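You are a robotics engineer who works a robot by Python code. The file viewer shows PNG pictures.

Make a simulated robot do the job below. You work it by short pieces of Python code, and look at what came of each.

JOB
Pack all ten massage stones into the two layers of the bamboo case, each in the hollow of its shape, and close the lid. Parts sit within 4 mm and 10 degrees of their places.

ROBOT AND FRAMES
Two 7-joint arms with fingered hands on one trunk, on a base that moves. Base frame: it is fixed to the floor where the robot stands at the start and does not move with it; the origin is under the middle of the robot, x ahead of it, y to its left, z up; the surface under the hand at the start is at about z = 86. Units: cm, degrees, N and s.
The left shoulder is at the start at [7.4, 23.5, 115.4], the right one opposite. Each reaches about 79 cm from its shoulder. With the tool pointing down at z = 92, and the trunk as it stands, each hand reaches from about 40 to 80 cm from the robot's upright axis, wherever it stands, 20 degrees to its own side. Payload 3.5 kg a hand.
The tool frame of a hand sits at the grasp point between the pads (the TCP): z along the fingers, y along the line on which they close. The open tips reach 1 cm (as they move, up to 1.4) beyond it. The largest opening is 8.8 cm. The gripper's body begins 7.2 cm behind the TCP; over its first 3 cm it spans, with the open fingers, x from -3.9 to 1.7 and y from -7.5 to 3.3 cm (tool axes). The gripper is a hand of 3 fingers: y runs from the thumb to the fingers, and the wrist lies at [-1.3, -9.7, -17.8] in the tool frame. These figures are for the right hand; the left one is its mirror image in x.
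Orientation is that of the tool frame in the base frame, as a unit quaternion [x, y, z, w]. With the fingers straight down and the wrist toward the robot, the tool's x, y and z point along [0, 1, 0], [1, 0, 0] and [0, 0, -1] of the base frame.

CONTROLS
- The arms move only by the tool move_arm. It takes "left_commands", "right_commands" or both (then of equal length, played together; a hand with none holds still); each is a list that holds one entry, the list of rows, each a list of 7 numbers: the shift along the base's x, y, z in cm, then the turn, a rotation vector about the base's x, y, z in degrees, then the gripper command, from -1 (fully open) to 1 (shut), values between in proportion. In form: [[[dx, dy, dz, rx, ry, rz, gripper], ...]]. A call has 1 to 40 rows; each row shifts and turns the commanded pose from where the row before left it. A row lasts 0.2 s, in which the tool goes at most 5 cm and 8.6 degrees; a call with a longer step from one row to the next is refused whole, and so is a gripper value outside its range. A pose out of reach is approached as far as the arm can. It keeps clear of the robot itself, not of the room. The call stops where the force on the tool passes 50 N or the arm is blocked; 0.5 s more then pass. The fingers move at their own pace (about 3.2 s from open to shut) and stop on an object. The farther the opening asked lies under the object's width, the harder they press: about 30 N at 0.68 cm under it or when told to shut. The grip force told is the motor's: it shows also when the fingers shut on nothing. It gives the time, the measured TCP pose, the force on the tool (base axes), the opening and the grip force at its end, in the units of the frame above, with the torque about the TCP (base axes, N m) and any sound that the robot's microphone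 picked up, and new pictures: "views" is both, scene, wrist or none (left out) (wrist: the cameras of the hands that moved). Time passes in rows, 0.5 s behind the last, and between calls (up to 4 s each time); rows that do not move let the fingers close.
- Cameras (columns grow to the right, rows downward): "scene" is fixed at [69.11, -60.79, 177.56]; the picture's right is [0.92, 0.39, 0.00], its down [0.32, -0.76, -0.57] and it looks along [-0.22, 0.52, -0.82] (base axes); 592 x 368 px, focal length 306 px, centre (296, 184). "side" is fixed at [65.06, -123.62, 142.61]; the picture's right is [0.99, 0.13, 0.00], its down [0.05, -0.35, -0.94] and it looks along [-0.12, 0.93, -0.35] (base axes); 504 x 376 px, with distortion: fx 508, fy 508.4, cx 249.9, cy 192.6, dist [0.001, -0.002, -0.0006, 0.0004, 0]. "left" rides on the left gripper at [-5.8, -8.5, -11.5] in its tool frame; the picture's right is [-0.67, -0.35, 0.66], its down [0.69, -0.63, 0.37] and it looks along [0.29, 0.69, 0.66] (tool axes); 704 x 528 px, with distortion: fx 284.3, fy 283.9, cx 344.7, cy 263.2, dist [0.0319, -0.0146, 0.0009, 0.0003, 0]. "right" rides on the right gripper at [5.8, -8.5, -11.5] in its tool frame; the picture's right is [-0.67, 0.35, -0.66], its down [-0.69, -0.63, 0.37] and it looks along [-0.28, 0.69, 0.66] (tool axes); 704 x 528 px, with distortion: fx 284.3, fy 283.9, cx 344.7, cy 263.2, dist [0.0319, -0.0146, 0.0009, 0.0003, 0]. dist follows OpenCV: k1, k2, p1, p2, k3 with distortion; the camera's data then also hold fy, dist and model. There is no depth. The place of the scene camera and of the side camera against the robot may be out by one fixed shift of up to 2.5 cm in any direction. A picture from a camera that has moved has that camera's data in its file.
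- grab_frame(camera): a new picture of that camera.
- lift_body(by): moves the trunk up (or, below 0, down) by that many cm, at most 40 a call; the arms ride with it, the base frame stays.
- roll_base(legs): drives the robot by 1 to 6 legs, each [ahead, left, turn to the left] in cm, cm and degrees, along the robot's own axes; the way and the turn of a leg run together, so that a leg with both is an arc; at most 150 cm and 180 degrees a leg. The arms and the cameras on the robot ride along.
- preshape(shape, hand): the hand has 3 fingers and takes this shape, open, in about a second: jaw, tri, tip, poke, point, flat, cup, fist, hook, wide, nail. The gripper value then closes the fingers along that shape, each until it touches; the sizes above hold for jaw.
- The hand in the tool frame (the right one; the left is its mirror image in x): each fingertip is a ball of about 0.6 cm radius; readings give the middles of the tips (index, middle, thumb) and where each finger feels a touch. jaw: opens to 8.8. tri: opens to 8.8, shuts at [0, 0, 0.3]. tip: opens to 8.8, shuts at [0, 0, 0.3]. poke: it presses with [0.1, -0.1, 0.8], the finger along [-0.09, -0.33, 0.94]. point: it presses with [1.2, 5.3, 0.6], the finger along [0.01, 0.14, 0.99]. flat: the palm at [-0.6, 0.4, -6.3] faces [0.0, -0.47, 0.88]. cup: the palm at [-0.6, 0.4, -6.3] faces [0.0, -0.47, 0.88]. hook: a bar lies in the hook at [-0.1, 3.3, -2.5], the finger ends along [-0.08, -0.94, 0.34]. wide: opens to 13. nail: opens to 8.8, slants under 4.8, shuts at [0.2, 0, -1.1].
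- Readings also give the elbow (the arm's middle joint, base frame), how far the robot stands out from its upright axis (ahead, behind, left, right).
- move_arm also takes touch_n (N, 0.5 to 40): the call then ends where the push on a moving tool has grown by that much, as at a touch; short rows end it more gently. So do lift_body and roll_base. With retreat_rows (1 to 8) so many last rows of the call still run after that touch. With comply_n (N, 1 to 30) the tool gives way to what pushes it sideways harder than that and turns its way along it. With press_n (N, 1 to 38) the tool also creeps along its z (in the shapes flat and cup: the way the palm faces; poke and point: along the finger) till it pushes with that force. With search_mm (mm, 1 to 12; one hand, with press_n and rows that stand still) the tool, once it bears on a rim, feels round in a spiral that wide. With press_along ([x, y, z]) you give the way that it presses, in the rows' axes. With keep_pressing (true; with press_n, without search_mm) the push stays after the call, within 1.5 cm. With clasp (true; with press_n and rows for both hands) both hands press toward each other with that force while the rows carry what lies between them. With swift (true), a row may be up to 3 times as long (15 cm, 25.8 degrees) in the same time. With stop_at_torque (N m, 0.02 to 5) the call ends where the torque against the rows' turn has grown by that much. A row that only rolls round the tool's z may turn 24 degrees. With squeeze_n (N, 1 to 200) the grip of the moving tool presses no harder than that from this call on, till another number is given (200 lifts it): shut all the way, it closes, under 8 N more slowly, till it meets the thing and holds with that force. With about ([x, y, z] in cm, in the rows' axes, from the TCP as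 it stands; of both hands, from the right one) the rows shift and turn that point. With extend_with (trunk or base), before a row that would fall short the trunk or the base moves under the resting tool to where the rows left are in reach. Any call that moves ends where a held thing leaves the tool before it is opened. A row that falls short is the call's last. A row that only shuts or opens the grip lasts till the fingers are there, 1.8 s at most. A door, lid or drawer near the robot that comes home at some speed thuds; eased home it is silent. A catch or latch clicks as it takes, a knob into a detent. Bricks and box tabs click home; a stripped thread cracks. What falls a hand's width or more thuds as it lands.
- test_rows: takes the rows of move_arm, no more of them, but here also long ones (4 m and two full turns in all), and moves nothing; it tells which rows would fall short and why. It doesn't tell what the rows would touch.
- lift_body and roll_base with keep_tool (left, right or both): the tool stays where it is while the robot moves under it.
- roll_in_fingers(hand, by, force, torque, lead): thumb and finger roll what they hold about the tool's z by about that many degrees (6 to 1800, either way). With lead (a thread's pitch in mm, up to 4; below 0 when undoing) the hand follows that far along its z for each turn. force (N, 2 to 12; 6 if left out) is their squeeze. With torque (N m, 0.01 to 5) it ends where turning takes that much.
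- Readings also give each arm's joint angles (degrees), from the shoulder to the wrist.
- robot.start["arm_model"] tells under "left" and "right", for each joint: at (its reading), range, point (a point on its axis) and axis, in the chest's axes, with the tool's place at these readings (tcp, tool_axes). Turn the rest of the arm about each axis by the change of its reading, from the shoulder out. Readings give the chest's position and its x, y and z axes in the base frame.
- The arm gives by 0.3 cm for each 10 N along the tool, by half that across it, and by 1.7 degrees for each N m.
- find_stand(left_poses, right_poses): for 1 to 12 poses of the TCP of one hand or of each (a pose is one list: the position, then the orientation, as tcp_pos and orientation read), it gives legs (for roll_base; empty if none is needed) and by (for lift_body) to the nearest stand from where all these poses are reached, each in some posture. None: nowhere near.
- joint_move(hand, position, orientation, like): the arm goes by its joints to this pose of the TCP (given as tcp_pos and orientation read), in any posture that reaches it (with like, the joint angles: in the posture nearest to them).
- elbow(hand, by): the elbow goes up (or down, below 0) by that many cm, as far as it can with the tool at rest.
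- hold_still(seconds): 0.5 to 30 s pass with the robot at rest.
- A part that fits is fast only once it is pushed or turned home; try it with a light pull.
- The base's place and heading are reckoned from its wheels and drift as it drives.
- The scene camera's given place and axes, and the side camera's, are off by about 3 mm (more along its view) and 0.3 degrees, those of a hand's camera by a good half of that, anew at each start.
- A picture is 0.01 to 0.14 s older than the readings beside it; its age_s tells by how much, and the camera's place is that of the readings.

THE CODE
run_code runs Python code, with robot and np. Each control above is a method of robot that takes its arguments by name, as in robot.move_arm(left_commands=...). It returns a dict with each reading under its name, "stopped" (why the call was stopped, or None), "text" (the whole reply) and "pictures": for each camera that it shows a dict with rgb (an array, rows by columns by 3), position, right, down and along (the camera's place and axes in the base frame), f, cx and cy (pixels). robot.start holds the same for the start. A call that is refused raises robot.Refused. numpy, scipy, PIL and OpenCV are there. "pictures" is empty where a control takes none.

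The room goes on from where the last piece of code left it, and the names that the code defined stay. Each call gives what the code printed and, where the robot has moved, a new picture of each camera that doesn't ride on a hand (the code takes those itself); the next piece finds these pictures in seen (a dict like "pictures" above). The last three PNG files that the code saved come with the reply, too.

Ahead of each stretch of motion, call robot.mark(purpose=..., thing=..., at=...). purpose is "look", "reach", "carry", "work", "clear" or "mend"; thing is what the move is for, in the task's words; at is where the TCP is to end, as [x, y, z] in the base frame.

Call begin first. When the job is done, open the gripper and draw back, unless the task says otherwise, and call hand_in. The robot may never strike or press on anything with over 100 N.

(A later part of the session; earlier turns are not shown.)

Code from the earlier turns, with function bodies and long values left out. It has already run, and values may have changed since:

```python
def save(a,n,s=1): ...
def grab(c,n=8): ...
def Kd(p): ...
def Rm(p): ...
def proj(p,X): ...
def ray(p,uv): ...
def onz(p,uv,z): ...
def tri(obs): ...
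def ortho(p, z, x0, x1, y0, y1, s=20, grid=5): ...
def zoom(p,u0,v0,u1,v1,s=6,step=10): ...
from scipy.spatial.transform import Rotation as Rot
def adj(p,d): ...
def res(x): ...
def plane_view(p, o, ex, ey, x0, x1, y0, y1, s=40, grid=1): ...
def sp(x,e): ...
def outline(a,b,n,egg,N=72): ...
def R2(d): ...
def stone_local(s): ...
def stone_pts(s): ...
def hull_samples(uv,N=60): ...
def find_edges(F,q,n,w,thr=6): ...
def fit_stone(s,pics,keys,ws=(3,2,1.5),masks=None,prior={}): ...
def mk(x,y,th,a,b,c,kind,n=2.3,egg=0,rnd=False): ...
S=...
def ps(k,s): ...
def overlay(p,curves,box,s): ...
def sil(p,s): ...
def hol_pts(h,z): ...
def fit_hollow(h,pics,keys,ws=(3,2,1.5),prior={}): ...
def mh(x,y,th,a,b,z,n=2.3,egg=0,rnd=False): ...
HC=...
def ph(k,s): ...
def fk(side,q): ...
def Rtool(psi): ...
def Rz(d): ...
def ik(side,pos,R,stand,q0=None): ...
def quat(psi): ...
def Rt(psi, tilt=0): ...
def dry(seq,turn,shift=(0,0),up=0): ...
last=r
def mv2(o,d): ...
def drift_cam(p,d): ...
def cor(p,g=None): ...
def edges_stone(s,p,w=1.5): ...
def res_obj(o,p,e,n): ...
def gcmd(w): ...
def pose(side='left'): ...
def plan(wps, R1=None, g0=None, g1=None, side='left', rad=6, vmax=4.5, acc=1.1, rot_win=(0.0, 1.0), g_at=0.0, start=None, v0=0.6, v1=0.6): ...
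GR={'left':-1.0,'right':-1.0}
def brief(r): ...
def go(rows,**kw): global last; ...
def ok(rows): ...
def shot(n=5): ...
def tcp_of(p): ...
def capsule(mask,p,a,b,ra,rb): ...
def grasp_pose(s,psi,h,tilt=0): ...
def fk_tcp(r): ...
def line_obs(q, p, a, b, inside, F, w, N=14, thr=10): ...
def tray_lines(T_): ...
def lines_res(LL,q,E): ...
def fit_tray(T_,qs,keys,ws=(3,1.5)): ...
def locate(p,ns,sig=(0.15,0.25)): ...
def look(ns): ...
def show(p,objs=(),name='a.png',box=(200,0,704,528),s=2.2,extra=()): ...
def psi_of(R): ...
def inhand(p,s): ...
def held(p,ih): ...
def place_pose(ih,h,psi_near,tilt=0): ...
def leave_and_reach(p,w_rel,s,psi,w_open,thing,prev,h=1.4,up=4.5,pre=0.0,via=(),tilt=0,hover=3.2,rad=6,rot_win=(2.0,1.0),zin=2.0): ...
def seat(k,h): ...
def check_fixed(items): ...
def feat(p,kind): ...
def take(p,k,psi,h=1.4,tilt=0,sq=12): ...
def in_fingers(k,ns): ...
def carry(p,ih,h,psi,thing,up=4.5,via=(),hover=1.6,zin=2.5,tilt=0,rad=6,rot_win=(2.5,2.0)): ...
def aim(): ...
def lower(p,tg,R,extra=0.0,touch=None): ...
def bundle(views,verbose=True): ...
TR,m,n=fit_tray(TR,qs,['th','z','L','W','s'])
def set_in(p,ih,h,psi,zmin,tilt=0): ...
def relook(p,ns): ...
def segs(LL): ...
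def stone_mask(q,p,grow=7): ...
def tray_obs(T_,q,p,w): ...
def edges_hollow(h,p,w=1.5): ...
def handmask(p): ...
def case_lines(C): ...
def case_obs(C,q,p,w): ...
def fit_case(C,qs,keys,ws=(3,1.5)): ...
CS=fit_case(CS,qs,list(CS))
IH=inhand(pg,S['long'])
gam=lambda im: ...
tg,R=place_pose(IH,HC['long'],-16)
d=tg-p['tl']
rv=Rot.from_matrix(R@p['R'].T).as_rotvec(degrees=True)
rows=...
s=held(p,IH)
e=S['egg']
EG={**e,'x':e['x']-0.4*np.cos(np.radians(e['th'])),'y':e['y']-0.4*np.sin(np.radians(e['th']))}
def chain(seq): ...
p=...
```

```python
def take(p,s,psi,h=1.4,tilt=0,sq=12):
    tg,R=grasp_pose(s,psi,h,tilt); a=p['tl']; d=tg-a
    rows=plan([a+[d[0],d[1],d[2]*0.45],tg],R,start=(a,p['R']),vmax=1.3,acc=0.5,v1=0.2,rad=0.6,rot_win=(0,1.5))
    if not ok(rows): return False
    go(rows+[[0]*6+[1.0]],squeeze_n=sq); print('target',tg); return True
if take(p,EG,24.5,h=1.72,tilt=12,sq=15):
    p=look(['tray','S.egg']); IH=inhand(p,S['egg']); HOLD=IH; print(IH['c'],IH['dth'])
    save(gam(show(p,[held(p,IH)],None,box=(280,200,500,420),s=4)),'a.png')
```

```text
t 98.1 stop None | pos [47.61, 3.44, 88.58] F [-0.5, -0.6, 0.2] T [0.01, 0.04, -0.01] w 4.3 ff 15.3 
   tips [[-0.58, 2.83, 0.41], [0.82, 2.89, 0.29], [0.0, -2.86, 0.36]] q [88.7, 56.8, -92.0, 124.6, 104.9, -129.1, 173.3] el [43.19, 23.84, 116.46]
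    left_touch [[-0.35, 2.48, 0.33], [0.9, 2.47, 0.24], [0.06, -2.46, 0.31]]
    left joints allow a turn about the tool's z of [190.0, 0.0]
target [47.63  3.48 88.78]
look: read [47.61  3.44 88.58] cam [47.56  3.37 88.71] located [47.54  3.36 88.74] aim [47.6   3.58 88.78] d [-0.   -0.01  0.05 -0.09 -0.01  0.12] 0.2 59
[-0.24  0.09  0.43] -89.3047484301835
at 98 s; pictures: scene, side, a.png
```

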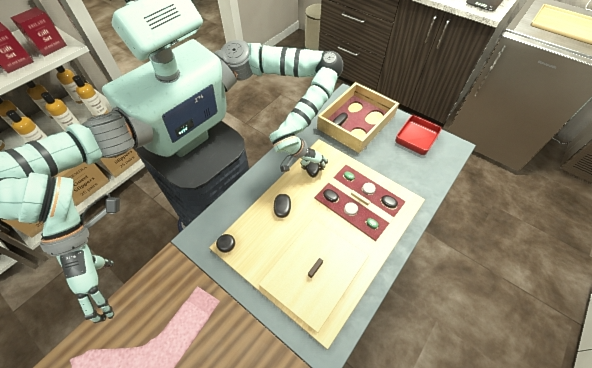

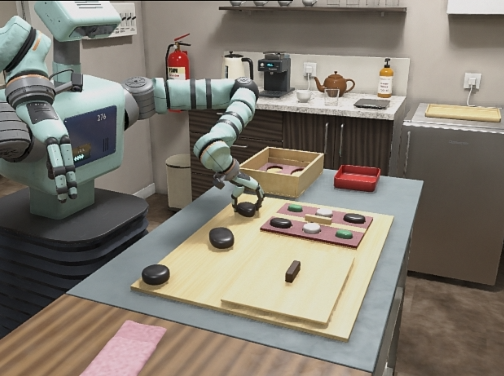

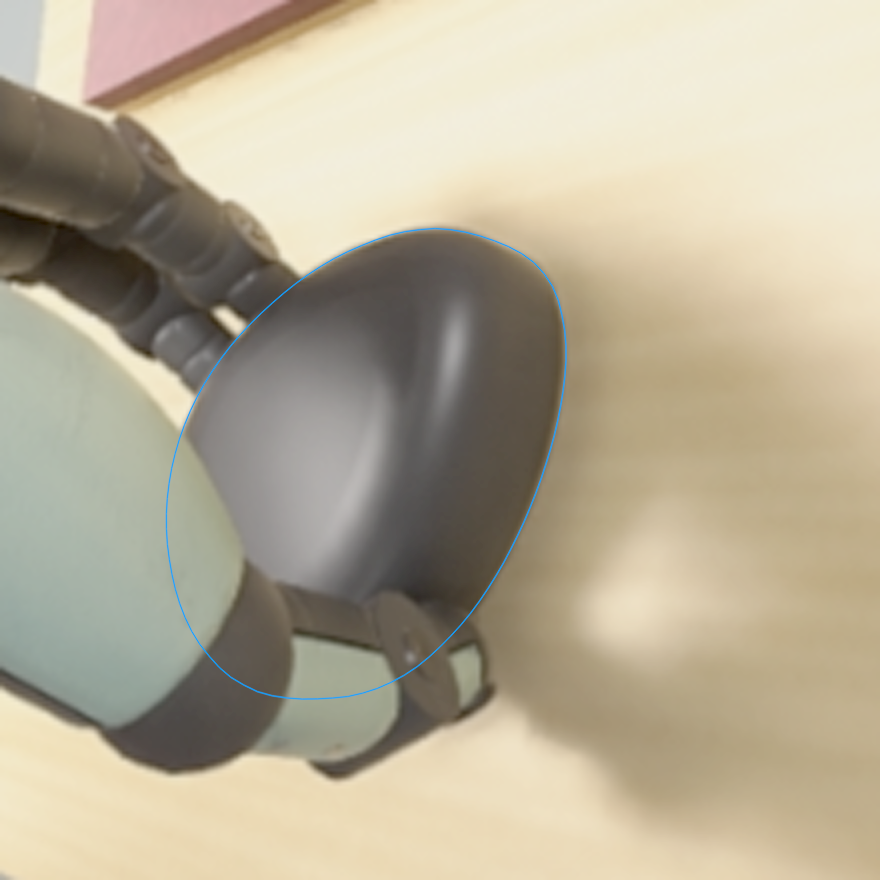

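```python
if carry(p,IH,HC['egg'],-16,'egg-shaped massage stone',up=9.5,via=[[54,22,99]],hover=3.6,zin=6.5,rad=[5,10,4],rot_win=(3,6),tilt=12):
    p=look(['case','C.egg','C.big','C.rnd']); ps('held',held(p,IH)); ph('h',HC['egg']); save(gam(show(p,[held(p,IH),S['long']]+list(HC.values()),None,extra=segs(case_lines(CS)),box=(120,0,704,528),s=2)),'a.png')
```

```text
t 101.6 stop None | pos [51.45, 41.53, 92.3] F [0.9, -0.2, -1.9] T [-0.01, 0.03, 0.01] w 4.29 ff 15.0 
   tips [[-0.58, 2.83, 0.41], [0.82, 2.89, 0.29], [0.0, -2.86, 0.36]] q [62.7, 125.0, -93.2, 111.3, 89.4, -17.3, 14.6] el [18.32, 43.51, 127.3]
    left_touch [[-0.4, 2.52, 0.33], [0.92, 2.52, 0.26], [0.0, -2.44, 0.24]]
    left joints allow a turn about the tool's z of [0.0, 0.0]
target [51.56 41.63 88.88]
look: read [51.45 41.53 92.3 ] cam [51.5  41.61 92.39] located [51.5  41.52 92.31] aim [51.58 41.6  92.47] d [-0.03 -0.13 -0.13  0.11 -0.23  0.11] 0.41 217
held x=51.55 y=41.35 th=-105.76 a=3.59 b=2.46 c=1.44 n=2.01 egg=0.21 m=3.27 z0=90.40 rms=0.19 ne=152.00
h x=51.61 y=41.46 th=-106.00 a=3.76 b=2.66 z=87.77 d=0.81 n=2.00 egg=0.21 rms=0.10 ne=92.00
at 102 s; pictures: scene, side, a.png
```

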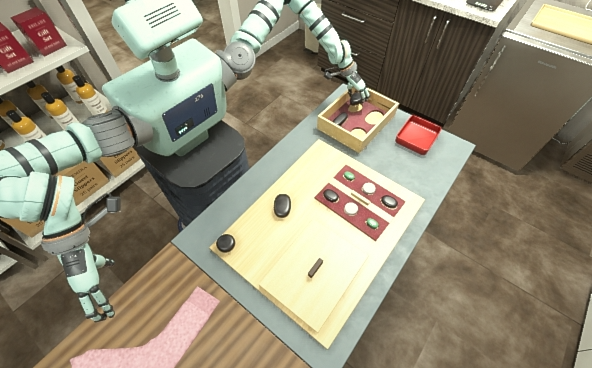

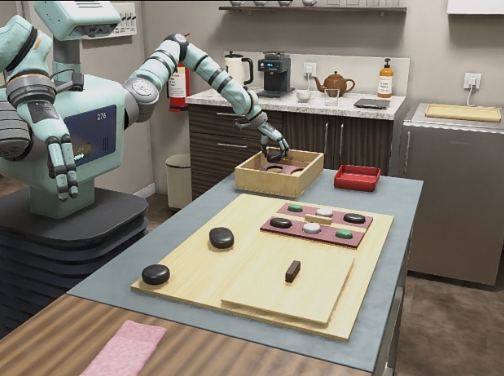

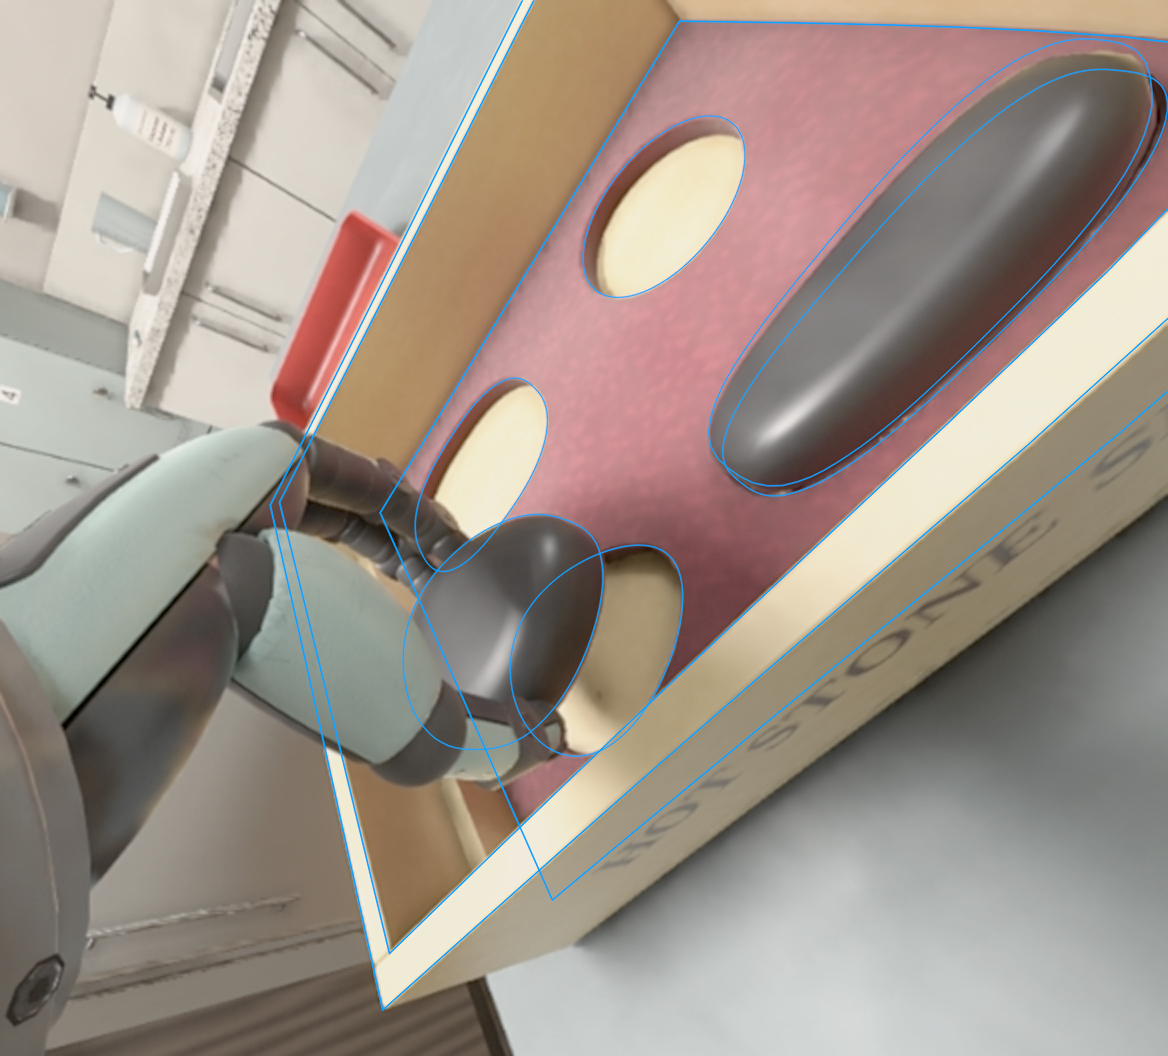

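```python
def lower(p,tg,R,extra=0.0,touch=None):
    d=tg-p['tl']; a=p['tl']
    rows=plan([a+[d[0],d[1],d[2]*0.35],tg-[0,0,extra]],R,start=(a,p['R']),vmax=0.6,v0=0.5,v1=0.1,acc=0.2,rad=0.3,rot_win=(0,1.0))
    rows+=[[0]*6+[GR['left']]]*2
    assert ok(rows)
    return go(rows,**({'touch_n':touch} if touch else {}))
p,good=set_in(p,IH,HC['egg'],-16,88.98,tilt=12); print(good)
save(gam(show(p,[held(p,IH),S['long']]+list(HC.values()),None,extra=segs(case_lines(CS)),box=(120,0,704,528),s=2)),'a.png')
```

```text
t 104.4 stop None | pos [51.58, 41.51, 88.92] F [0.4, -0.3, -2.0] T [0.0, -0.06, 0.01] w 4.29 ff 15.1 
   tips [[-0.58, 2.83, 0.41], [0.82, 2.89, 0.29], [0.05, -2.83, 0.31]] q [62.9, 120.8, -98.1, 109.8, 69.9, -12.9, 30.2] el [20.28, 43.63, 125.79]
    left_mean force [0.35, 0.15, -1.86]
    left_touch [[-0.38, 2.57, 0.29], [0.9, 2.5, 0.31], [0.11, -2.46, 0.3]]
    right_mean force [-0.09, -0.16, -0.12]
    left joints allow a turn about the tool's z of [0.0, 0.0]
look: read [51.58 41.51 88.92] cam [51.6  41.52 89.01] located [51.59 41.53 89.03] aim [51.65 41.74 89.14] d [-0.01  0.03  0.03 -0.02  0.03 -0.07] 0.49 179
error [ 0.03 -0.1   0.15] -0.4
True
at 104 s; pictures: scene, side, a.png
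```

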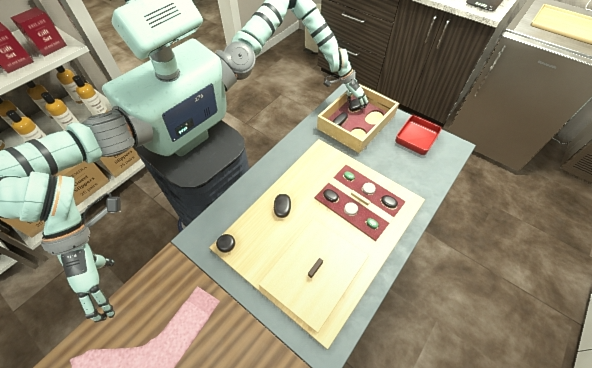

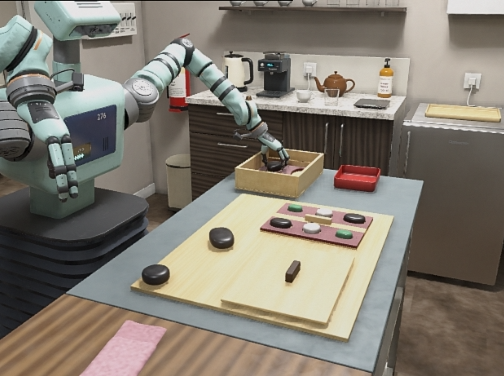

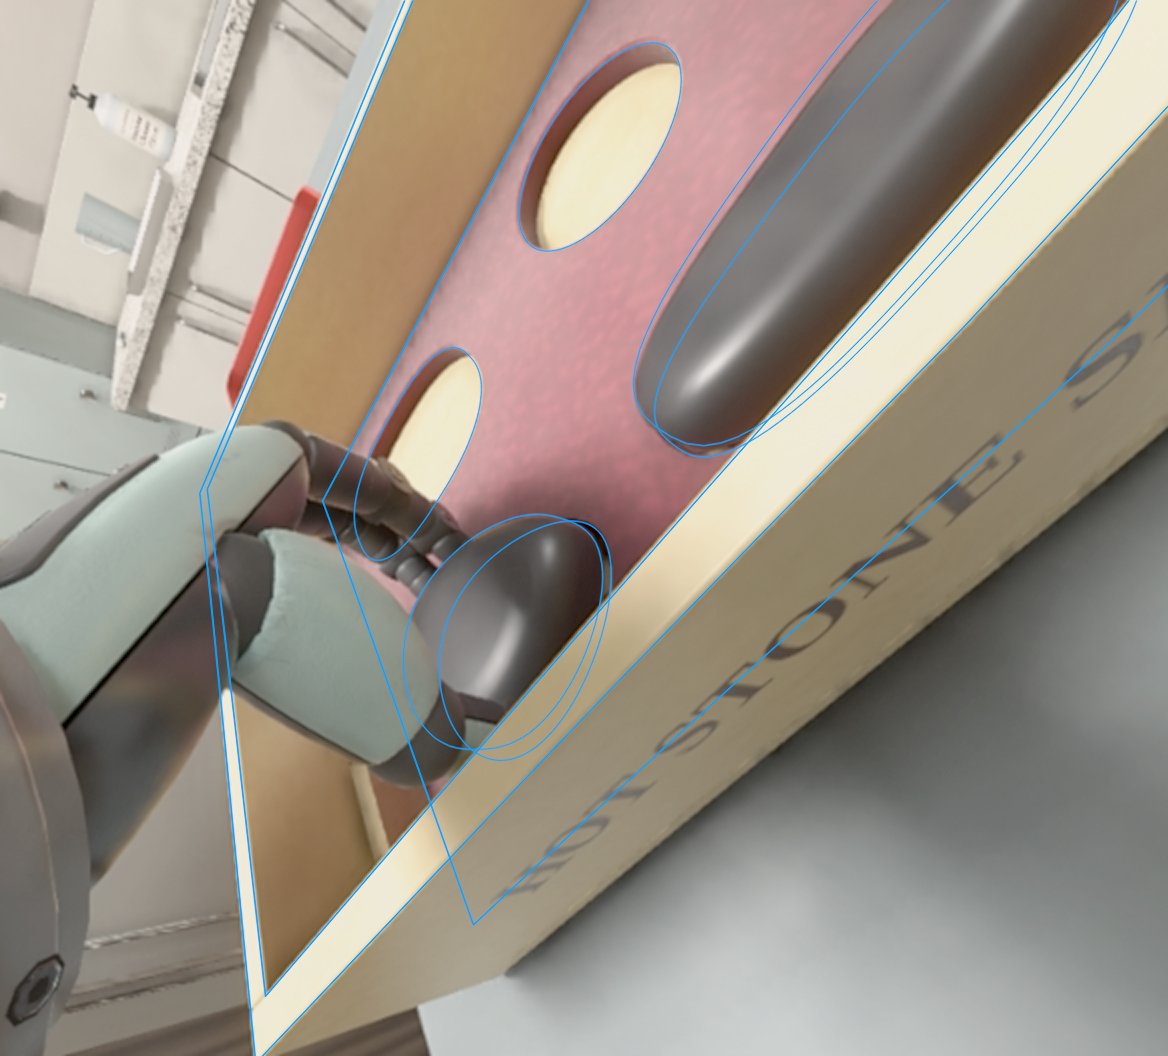

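```python
o=outline(4.34,2.86,2.52,0,1440)
for dg in (0,8,12,16,20,25):
    w=o@R2(-dg).T  # x along tool y, y along tool x
    for off in (0.0,0.15):
        out=[]
        for x,sg in((-0.5,1),(0.9,1),(0,-1)):
            dx=w[:,1]+off-x; m=np.abs(dx)<0.42; v=sg*w[m,0]+np.sqrt(0.42**2-dx[m]**2); i=v.argmax(); out+=[v[i],np.degrees(np.arcsin(dx[m][i]/0.42))]
        print(dg,off,np.array(out))
hr=HC['rnd']; hb=HC['big']
print(chain([(p['aim']+[0,0,8],p['R']),([56,5,98],Rt(-45)),([34,-34.2,95],Rt(-85)),([34,-34.2,88.6],Rt(-85)),([34,-34.2,96],Rt(-85)),([50,-5,98],Rt(-90)),([hr['x'],hr['y'],98],Rt(-95)),([hr['x'],hr['y'],88.8],Rt(-95)),([hr['x'],hr['y'],98],Rt(-95)),([44.2,-15,96],Rt(-56)),([44.2,-15,88.6],Rt(-56)),([44.2,-15,96],Rt(-56)),([hb['x'],hb['y'],98],Rt(-94)),([hb['x'],hb['y'],88.8],Rt(-94))]))
if leave_and_reach(p,5.1,S['rnd'],-85,6.8,'round black massage stone','egg-shaped massage stone',up=9,h=1.7,via=[[56,3,98]],zin=3.5,rad=[4,18,5],rot_win=(7,2)):
    seat('egg',HC['egg']); HOLD=None
    p=look(['S.rnd','S.big']); show(p,list(S.values()))
    F_=[cor(grab(c,8)) for c in('scene','side')]; fit_case(CS,F_,['x','y','th'])
    save(overlay(F_[0],[sil(F_[0],S[k]) for k in('long','egg')],(305,75,410,160),9),'b.png')
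```

```text
0 0.0 [  4.74   4.93   4.68 -12.86   4.76   0.  ]
0 0.15 [ 4.72  8.15  4.71 -9.69  4.76  1.73]
8 0.0 [  4.74   7.79   4.62 -19.7    4.77   0.27]
8 0.15 [  4.72   7.99   4.66 -15.31   4.76   3.17]
12 0.0 [  4.74   5.81   4.55 -23.33   4.76   2.71]
12 0.15 [  4.72   9.23   4.61 -19.25   4.75   5.13]
16 0.0 [  4.74   4.63   4.46 -27.55   4.73   5.69]
16 0.15 [  4.72   7.61   4.53 -23.77   4.71   9.43]
20 0.0 [  4.72   1.19   4.35 -30.05   4.69   8.97]
20 0.15 [  4.71   5.39   4.44 -26.63   4.66  14.14]
25 0.0 [  4.68  -3.09   4.2  -34.3    4.6   14.49]
25 0.15 [  4.68   0.29   4.29 -31.34   4.56  16.95]
True
t 105.5 stop None | pos [51.52, 41.48, 89.15] F [0.5, 0.0, 1.2] T [0.0, -0.02, 0.02] w 5.16 ff 0.0 
   tips [[-0.51, 3.22, 0.28], [1.04, 3.19, 0.31], [0.08, -3.27, 0.33]] q [62.8, 120.9, -98.0, 109.9, 70.1, -12.9, 30.1] el [20.18, 43.75, 126.05]
    left_mean force [-0.3, -0.28, -1.01]
    right_mean force [0.05, -0.05, 0.14]
    left joints allow a turn about the tool's z of [0.0, 0.0]
t 111.4 stop None | pos [33.83, -34.29, 92.02] F [-0.4, 0.1, 0.2] T [-0.02, -0.01, 0.02] w 6.84 ff 0.1 
   tips [[-0.47, 4.02, 0.3], [0.99, 4.01, 0.29], [-0.02, -4.14, 0.28]] q [91.1, 15.6, -75.4, 91.8, 80.6, -64.6, 50.1] el [41.62, 3.4, 111.26]
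    left joints allow a turn about the tool's z of [80.0, -80.0]
look: read [ 33.83 -34.29  92.02] cam [ 33.91 -34.37  91.92] located [ 33.96 -34.47  91.9 ] aim [ 33.97 -34.33  91.96] d [ 0.05 -0.09 -0.03 -0.01 -0.01 -0.  ] 0.1 31
{'x': 54.61, 'y': 34.62, 'th': -16.01, 'z': 93.03, 'L': 13.34, 'W': 10.33, 't': 0.85, 'lw': 0.9, 'zf': 87.82} 0.3 335
at 111 s; pictures: scene, side, a.png, b.png
```

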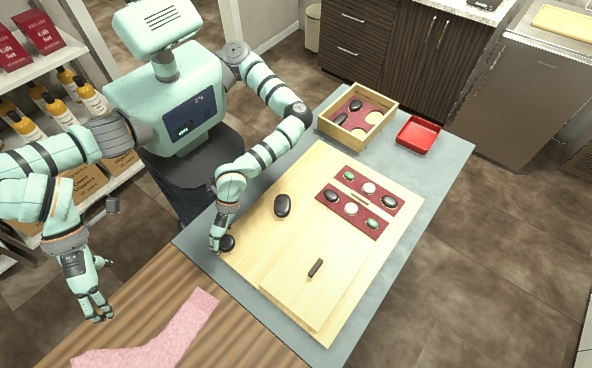

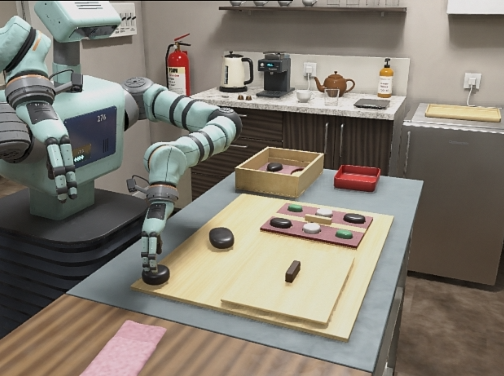

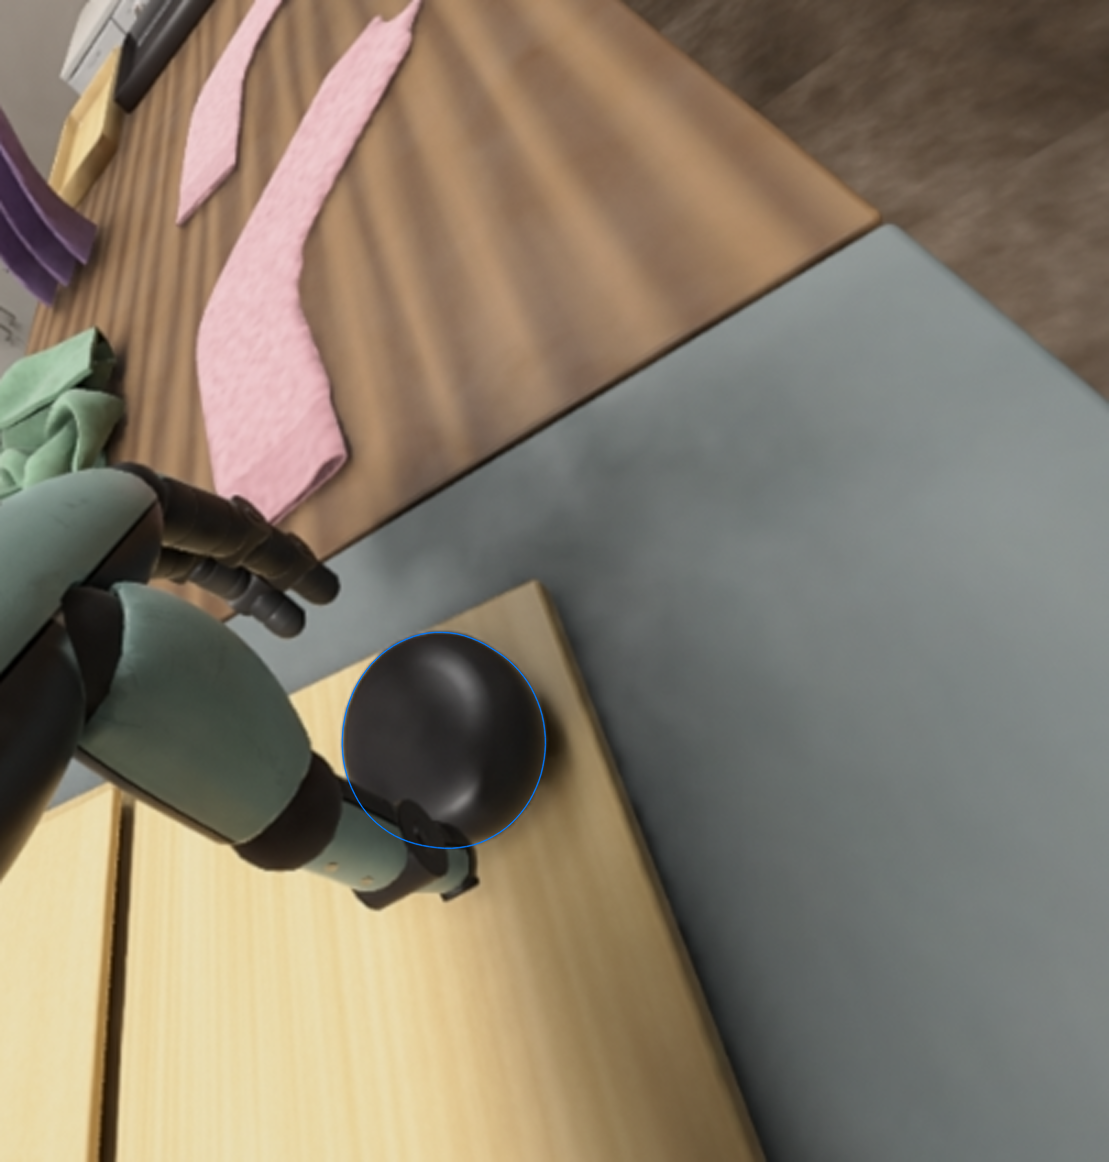

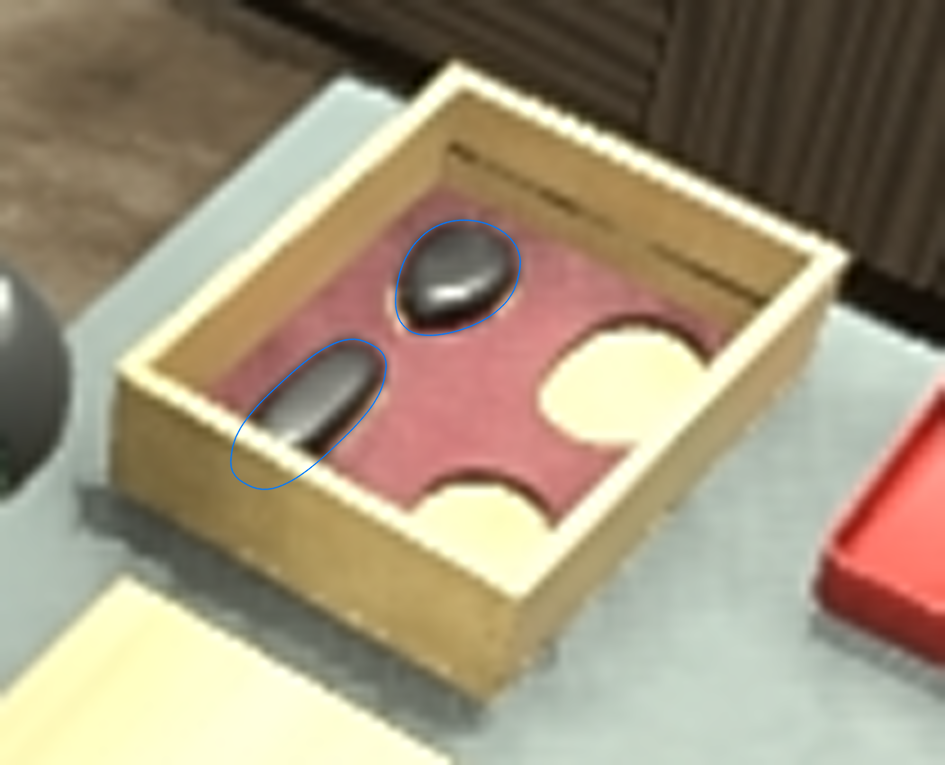

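```python
if take(p,S['rnd'],-85,h=1.72,sq=15):
    p=look(['S.rnd']); IH=inhand(p,S['rnd']); HOLD=IH; print(IH['c'])
    save(gam(show(p,[held(p,IH)],None,box=(280,200,500,420),s=3)),'b.png')
    if None not in last.get('left_touch',[None]) and 4.5<last['left_gripper_width']<5.8 and np.linalg.norm(IH['c'][:2])<0.4:
        if carry(p,IH,HC['rnd'],-95,'round black massage stone',up=8,via=[[50,-6,99]],hover=2.2,zin=8.5,rad=[5,15,4],rot_win=(3,8)):
            p=look(['case','C.big','C.rnd']); ps('held',held(p,IH)); ph('h',HC['rnd']); save(gam(show(p,[held(p,IH),S['long'],S['egg']]+list(HC.values()),None,extra=segs(case_lines(CS)),box=(120,0,704,528),s=2)),'a.png')
```

```text
t 113.8 stop None | pos [33.93, -34.23, 88.82] F [-0.2, 0.8, 0.6] T [-0.01, -0.02, 0.02] w 5.08 ff 14.8 
   tips [[-0.51, 3.11, 0.26], [1.01, 3.08, 0.29], [0.07, -3.35, 0.28]] q [87.7, 14.7, -77.3, 90.8, 76.4, -62.4, 49.4] el [41.54, 3.49, 109.42]
    left_touch [[-0.37, 2.66, 0.25], [0.91, 2.68, 0.35], [0.02, -2.93, 0.31]]
    left joints allow a turn about the tool's z of [80.0, -90.0]
target [ 33.92 -34.3   88.84]
look: read [ 33.93 -34.23  88.82] cam [ 33.82 -34.04  88.83] located [ 33.79 -34.02  89.36] aim [ 33.91 -34.18  88.88] d [-0.03  0.02  0.53 -0.01 -0.01  0.  ] 0.15 18
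[0.23 0.23 1.11]
t 119.2 stop None | pos [56.98, 27.83, 91.66] F [-0.2, 0.1, -1.9] T [-0.01, 0.0, -0.01] w 4.95 ff 15.3 
   tips [[-0.57, 3.0, 0.31], [0.99, 2.97, 0.31], [0.07, -3.35, 0.28]] q [42.6, 89.9, -44.4, 75.0, 160.2, -90.4, -62.9] el [30.6, 41.33, 114.73]
    left_touch [[-0.44, 2.71, 0.37], [0.9, 2.72, 0.24], [-0.01, -2.9, 0.29]]
    left joints allow a turn about the tool's z of [30.0, -60.0]
target [57.26 27.94 89.49]
look: read [56.98 27.83 91.66] cam [57.16 28.   91.78] located [57.03 28.   91.69] aim [57.21 27.97 91.72] d [-0.1  -0.02 -0.07  0.18 -0.04 -0.24] 0.3 108
held x=57.24 y=27.76 th=-9.41 a=2.87 b=2.87 c=1.41 n=2.00 egg=0.00 m=3.36 z0=89.16 rms=0.10 ne=120.00
h x=57.47 y=27.69 th=0.55 a=3.04 b=3.04 z=87.77 d=0.81 n=2.00 egg=0.00 rms=0.08 ne=85.00
at 119 s; pictures: scene, side, b.png, a.png
```

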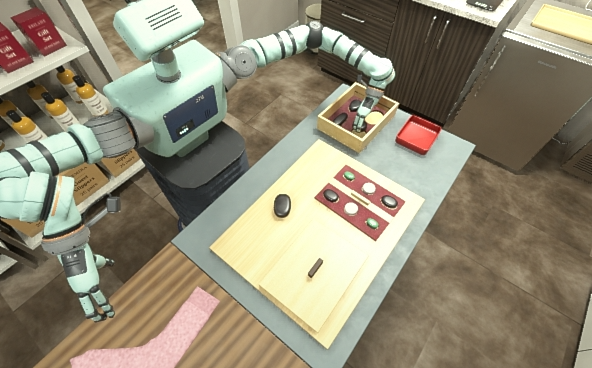

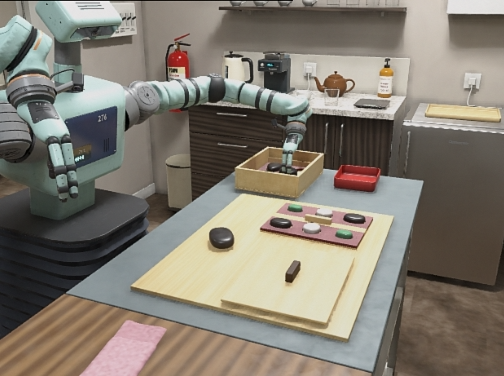

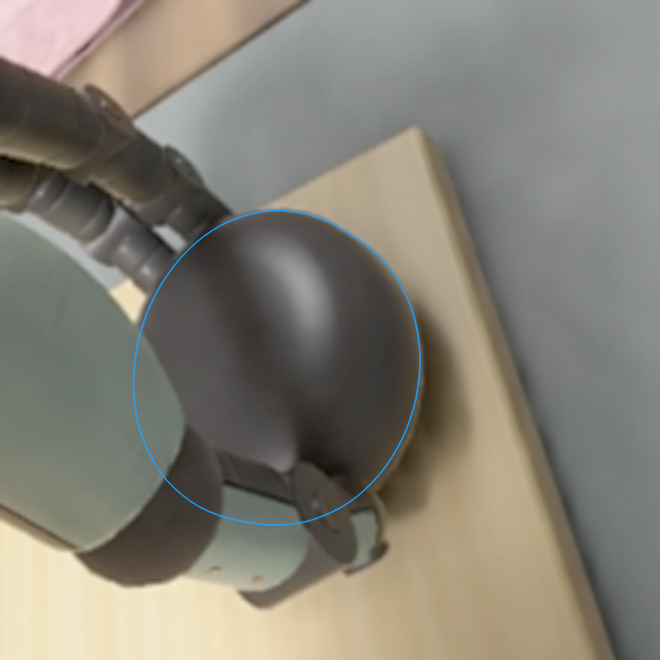

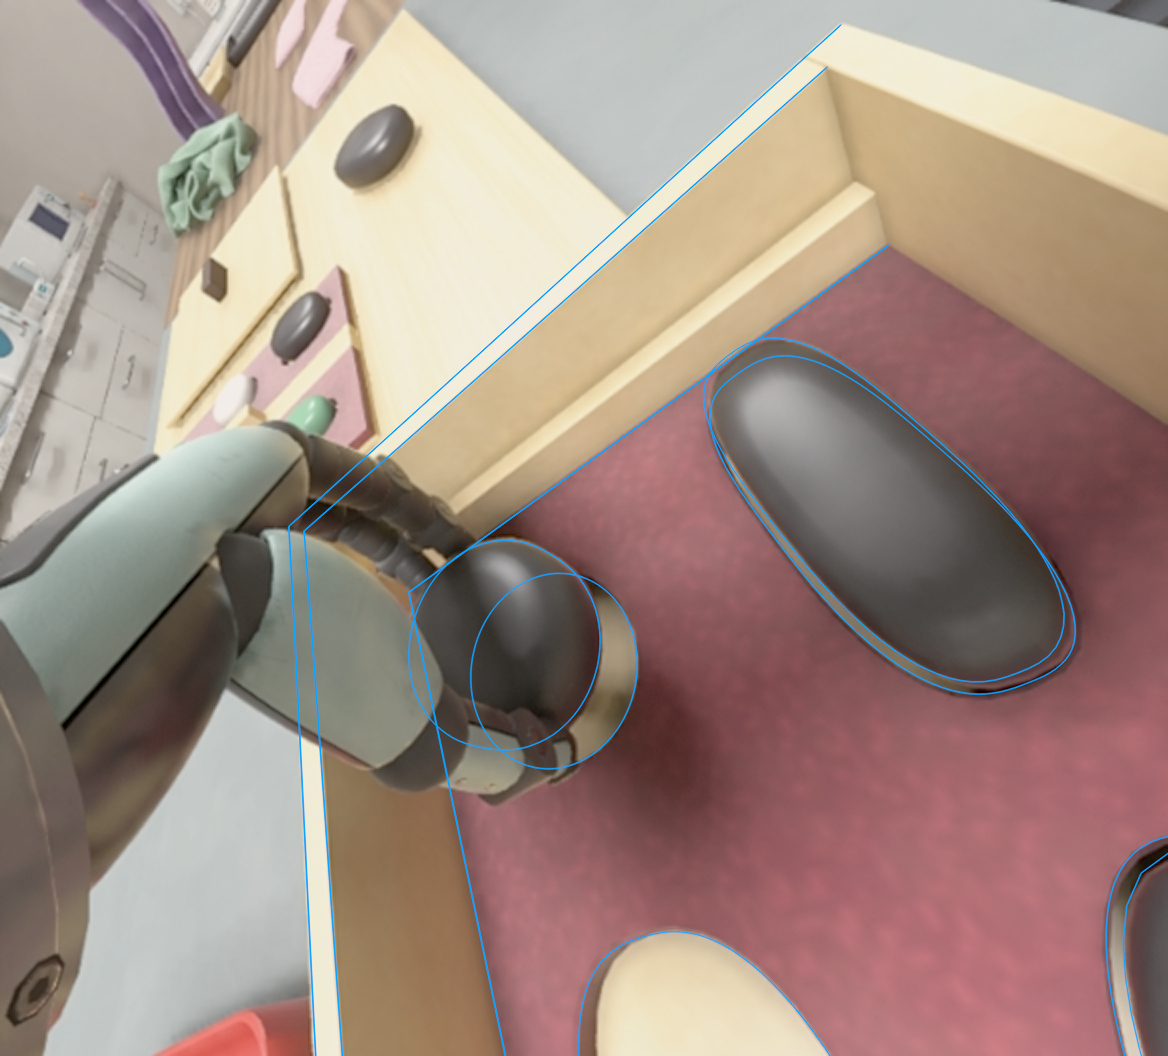

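```python
IH['c']=np.array([0.04,-0.06,0.6])
p,good=set_in(p,IH,HC['rnd'],-95,89.0); print(good)
save(gam(show(p,[held(p,IH),S['long'],S['egg']]+list(HC.values()),None,extra=segs(case_lines(CS)),box=(120,0,704,528),s=2)),'a.png')
```

```text
t 121.1 stop None | pos [57.7, 27.49, 88.99] F [0.1, 0.3, -1.9] T [0.02, -0.03, -0.02] w 4.95 ff 15.1 
   tips [[-0.57, 3.0, 0.31], [0.99, 2.97, 0.31], [0.07, -3.35, 0.28]] q [41.7, 86.5, -44.6, 73.2, 157.3, -88.6, -65.1] el [31.66, 40.57, 113.1]
    left_mean force [-0.14, -0.22, -1.93]
    left_touch [[-0.51, 2.74, 0.29], [0.88, 2.69, 0.34], [0.03, -3.02, 0.35]]
    right_mean force [-0.33, -0.34, -0.36]
    left joints allow a turn about the tool's z of [40.0, -60.0]
look: read [57.7  27.49 88.99] cam [57.58 27.61 89.08] located [57.44 27.59 89.04] aim [57.61 27.6  89.02] d [-0.11 -0.03 -0.01  0.17  0.02 -0.18] 0.32 74
error [ 0.02 -0.04  0.06] 0
True
at 121 s; pictures: scene, side, a.png
```

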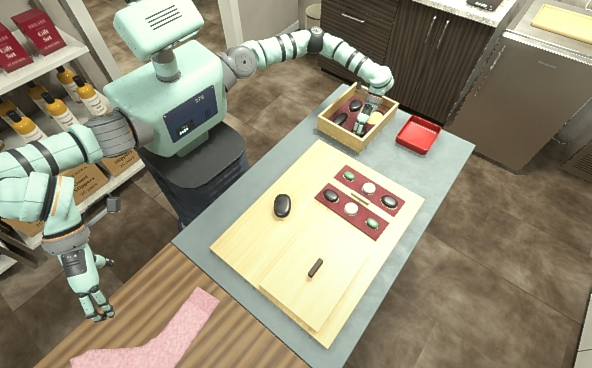

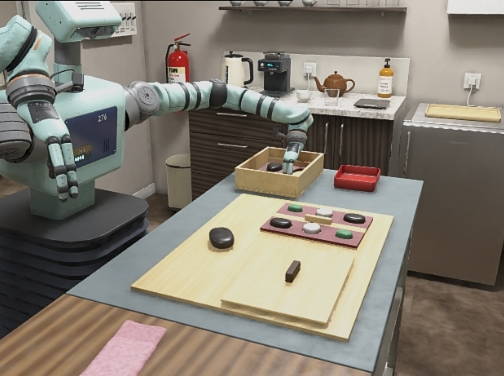

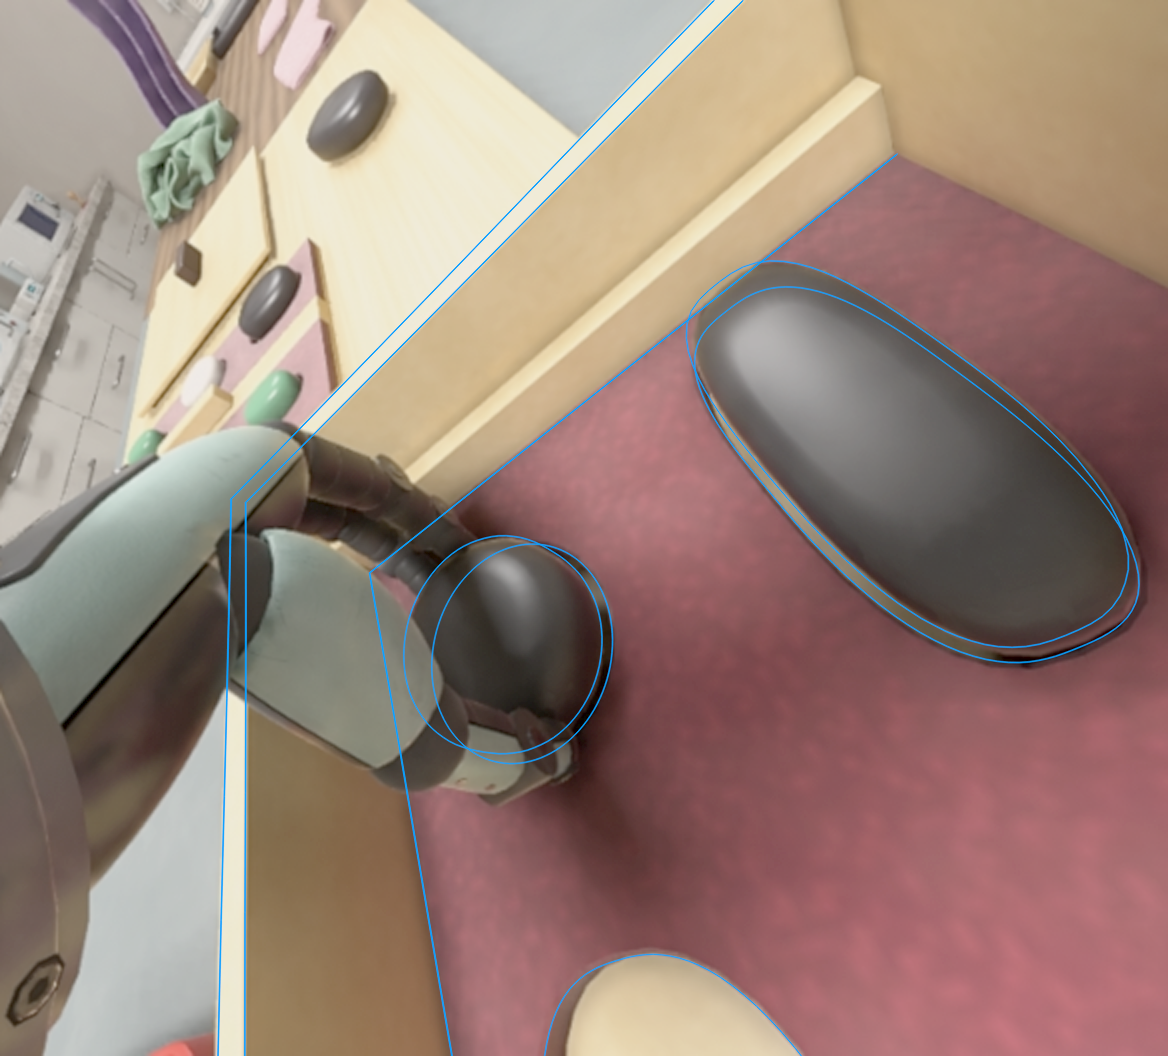

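```python
PSB=S['big']['th']+8
if chain([(p['aim']+[0,0,9],p['R']),([44.2,-15,96],Rt(PSB)),([44.2,-15,88.6],Rt(PSB)),([44.2,-15,96],Rt(PSB)),([hb['x'],hb['y'],99],Rt(-98)),([hb['x'],hb['y'],88.8],Rt(-98))]) and leave_and_reach(p,5.9,S['big'],PSB,8.8,'large oval massage stone','round black massage stone',up=9,h=1.7,zin=4.5,rad=[4,6],rot_win=(7,2)):
    seat('rnd',HC['rnd']); HOLD=None
    last=robot.preshape(shape='wide',hand='left'); GR['left']=-1.0; brief(last)
    def gcmd(w): return float(np.clip(1-2*w/13.0,-1,1))
    p=look(['S.big']); show(p,list(S.values()))
    F_=[cor(grab(c,8)) for c in('scene','side')]; fit_case(CS,F_,['x','y','th'])
```

```text
left hand would fall short: row 6 (row 6: the arm is stretched; short by 1.0 cm and 0.0 degrees; the last pose is in reach with the trunk moved by -5.0 cm; with extend_with the robot looks for a place from which the rows are in reach)
at 121 s; pictures: scene, side
```

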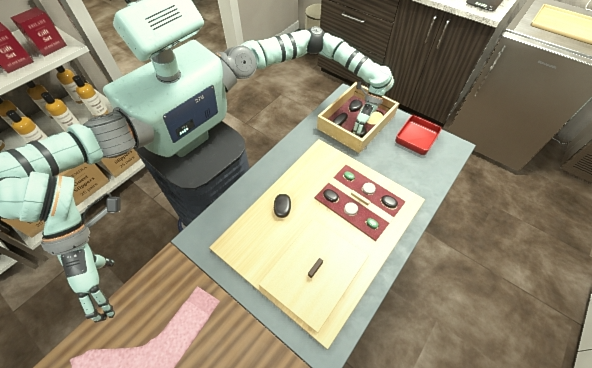

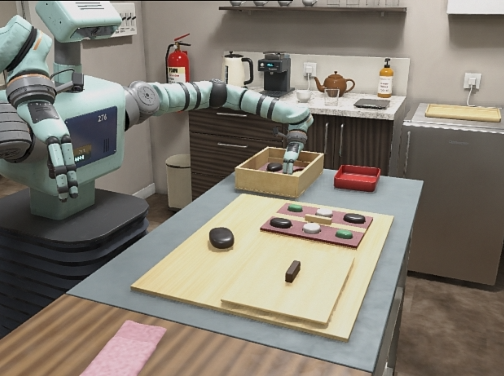

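```python
PSB=S['big']['th']+10; TB=8
if chain([(p['aim']+[0,0,9],p['R']),([44.2,-15,96],Rt(PSB,TB)),([44.2,-15,88.6],Rt(PSB,TB)),([44.2,-15,96],Rt(PSB,TB)),([hb['x'],hb['y'],99],Rt(-96,TB)),([hb['x']+0.7,hb['y']+0.7,88.6],Rt(-96,TB))]) and leave_and_reach(p,5.9,S['big'],PSB,8.8,'large oval massage stone','round black massage stone',up=9,h=1.7,zin=4.5,rad=[4,6],rot_win=(7,2),tilt=TB):
    seat('rnd',HC['rnd']); HOLD=None
    last=robot.preshape(shape='wide',hand='left'); GR['left']=-1.0; brief(last)
    def gcmd(w): return float(np.clip(1-2*w/13.0,-1,1))
    p=look(['S.big']); show(p,list(S.values()))
    F_=[cor(grab(c,8)) for c in('scene','side')]; fit_case(CS,F_,['x','y','th'])
```

```text
t 122.3 stop None | pos [57.72, 27.52, 88.97] F [0.7, 0.6, -0.3] T [0.0, 0.03, -0.01] w 5.98 ff 0.0 
   tips [[-0.56, 3.5, 0.32], [0.88, 3.45, 0.42], [-0.01, -3.72, 0.22]] q [41.7, 86.4, -44.6, 73.0, 157.3, -88.7, -65.1] el [31.66, 40.57, 113.1]
    left_mean force [-0.13, -0.15, -0.76]
    right_mean force [-0.02, -0.07, -0.06]
    left joints allow a turn about the tool's z of [40.0, -60.0]
t 126.7 stop None | pos [44.22, -15.05, 91.85] F [-0.5, -0.8, -0.3] T [0.01, -0.02, -0.02] w 8.3 ff 0.1 
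   tips [[-0.47, 4.81, 0.23], [0.98, 5.01, 0.36], [-0.05, -5.04, 0.08]] q [75.9, 46.5, -68.2, 122.1, 70.8, -86.3, 75.0] el [43.54, 20.91, 109.64]
    left joints allow a turn about the tool's z of [150.0, -60.0]
t 127.6 stop None | pos [44.22, -15.06, 91.87] F [0.2, 0.0, 0.1] T [0.02, -0.01, -0.01] w 12.79 ff 0.0 
   tips [[-0.54, 6.88, -1.15], [0.96, 6.9, -0.88], [0.01, -7.01, -1.18]] q [76.0, 46.5, -68.2, 122.1, 70.8, -86.3, 75.0] el [43.54, 20.91, 109.64]
look: read [ 44.22 -15.06  91.87] cam [ 44.24 -15.09  91.94] located [ 44.32 -14.99  91.87] aim [ 44.24 -14.99  92.02] d [ 0.08  0.1  -0.07  0.05  0.02 -0.04] 0.18 42
{'x': 54.63, 'y': 34.66, 'th': -15.84, 'z': 93.03, 'L': 13.34, 'W': 10.33, 't': 0.85, 'lw': 0.9, 'zf': 87.82} 0.31 320
at 128 s; pictures: scene, side, a.png
```

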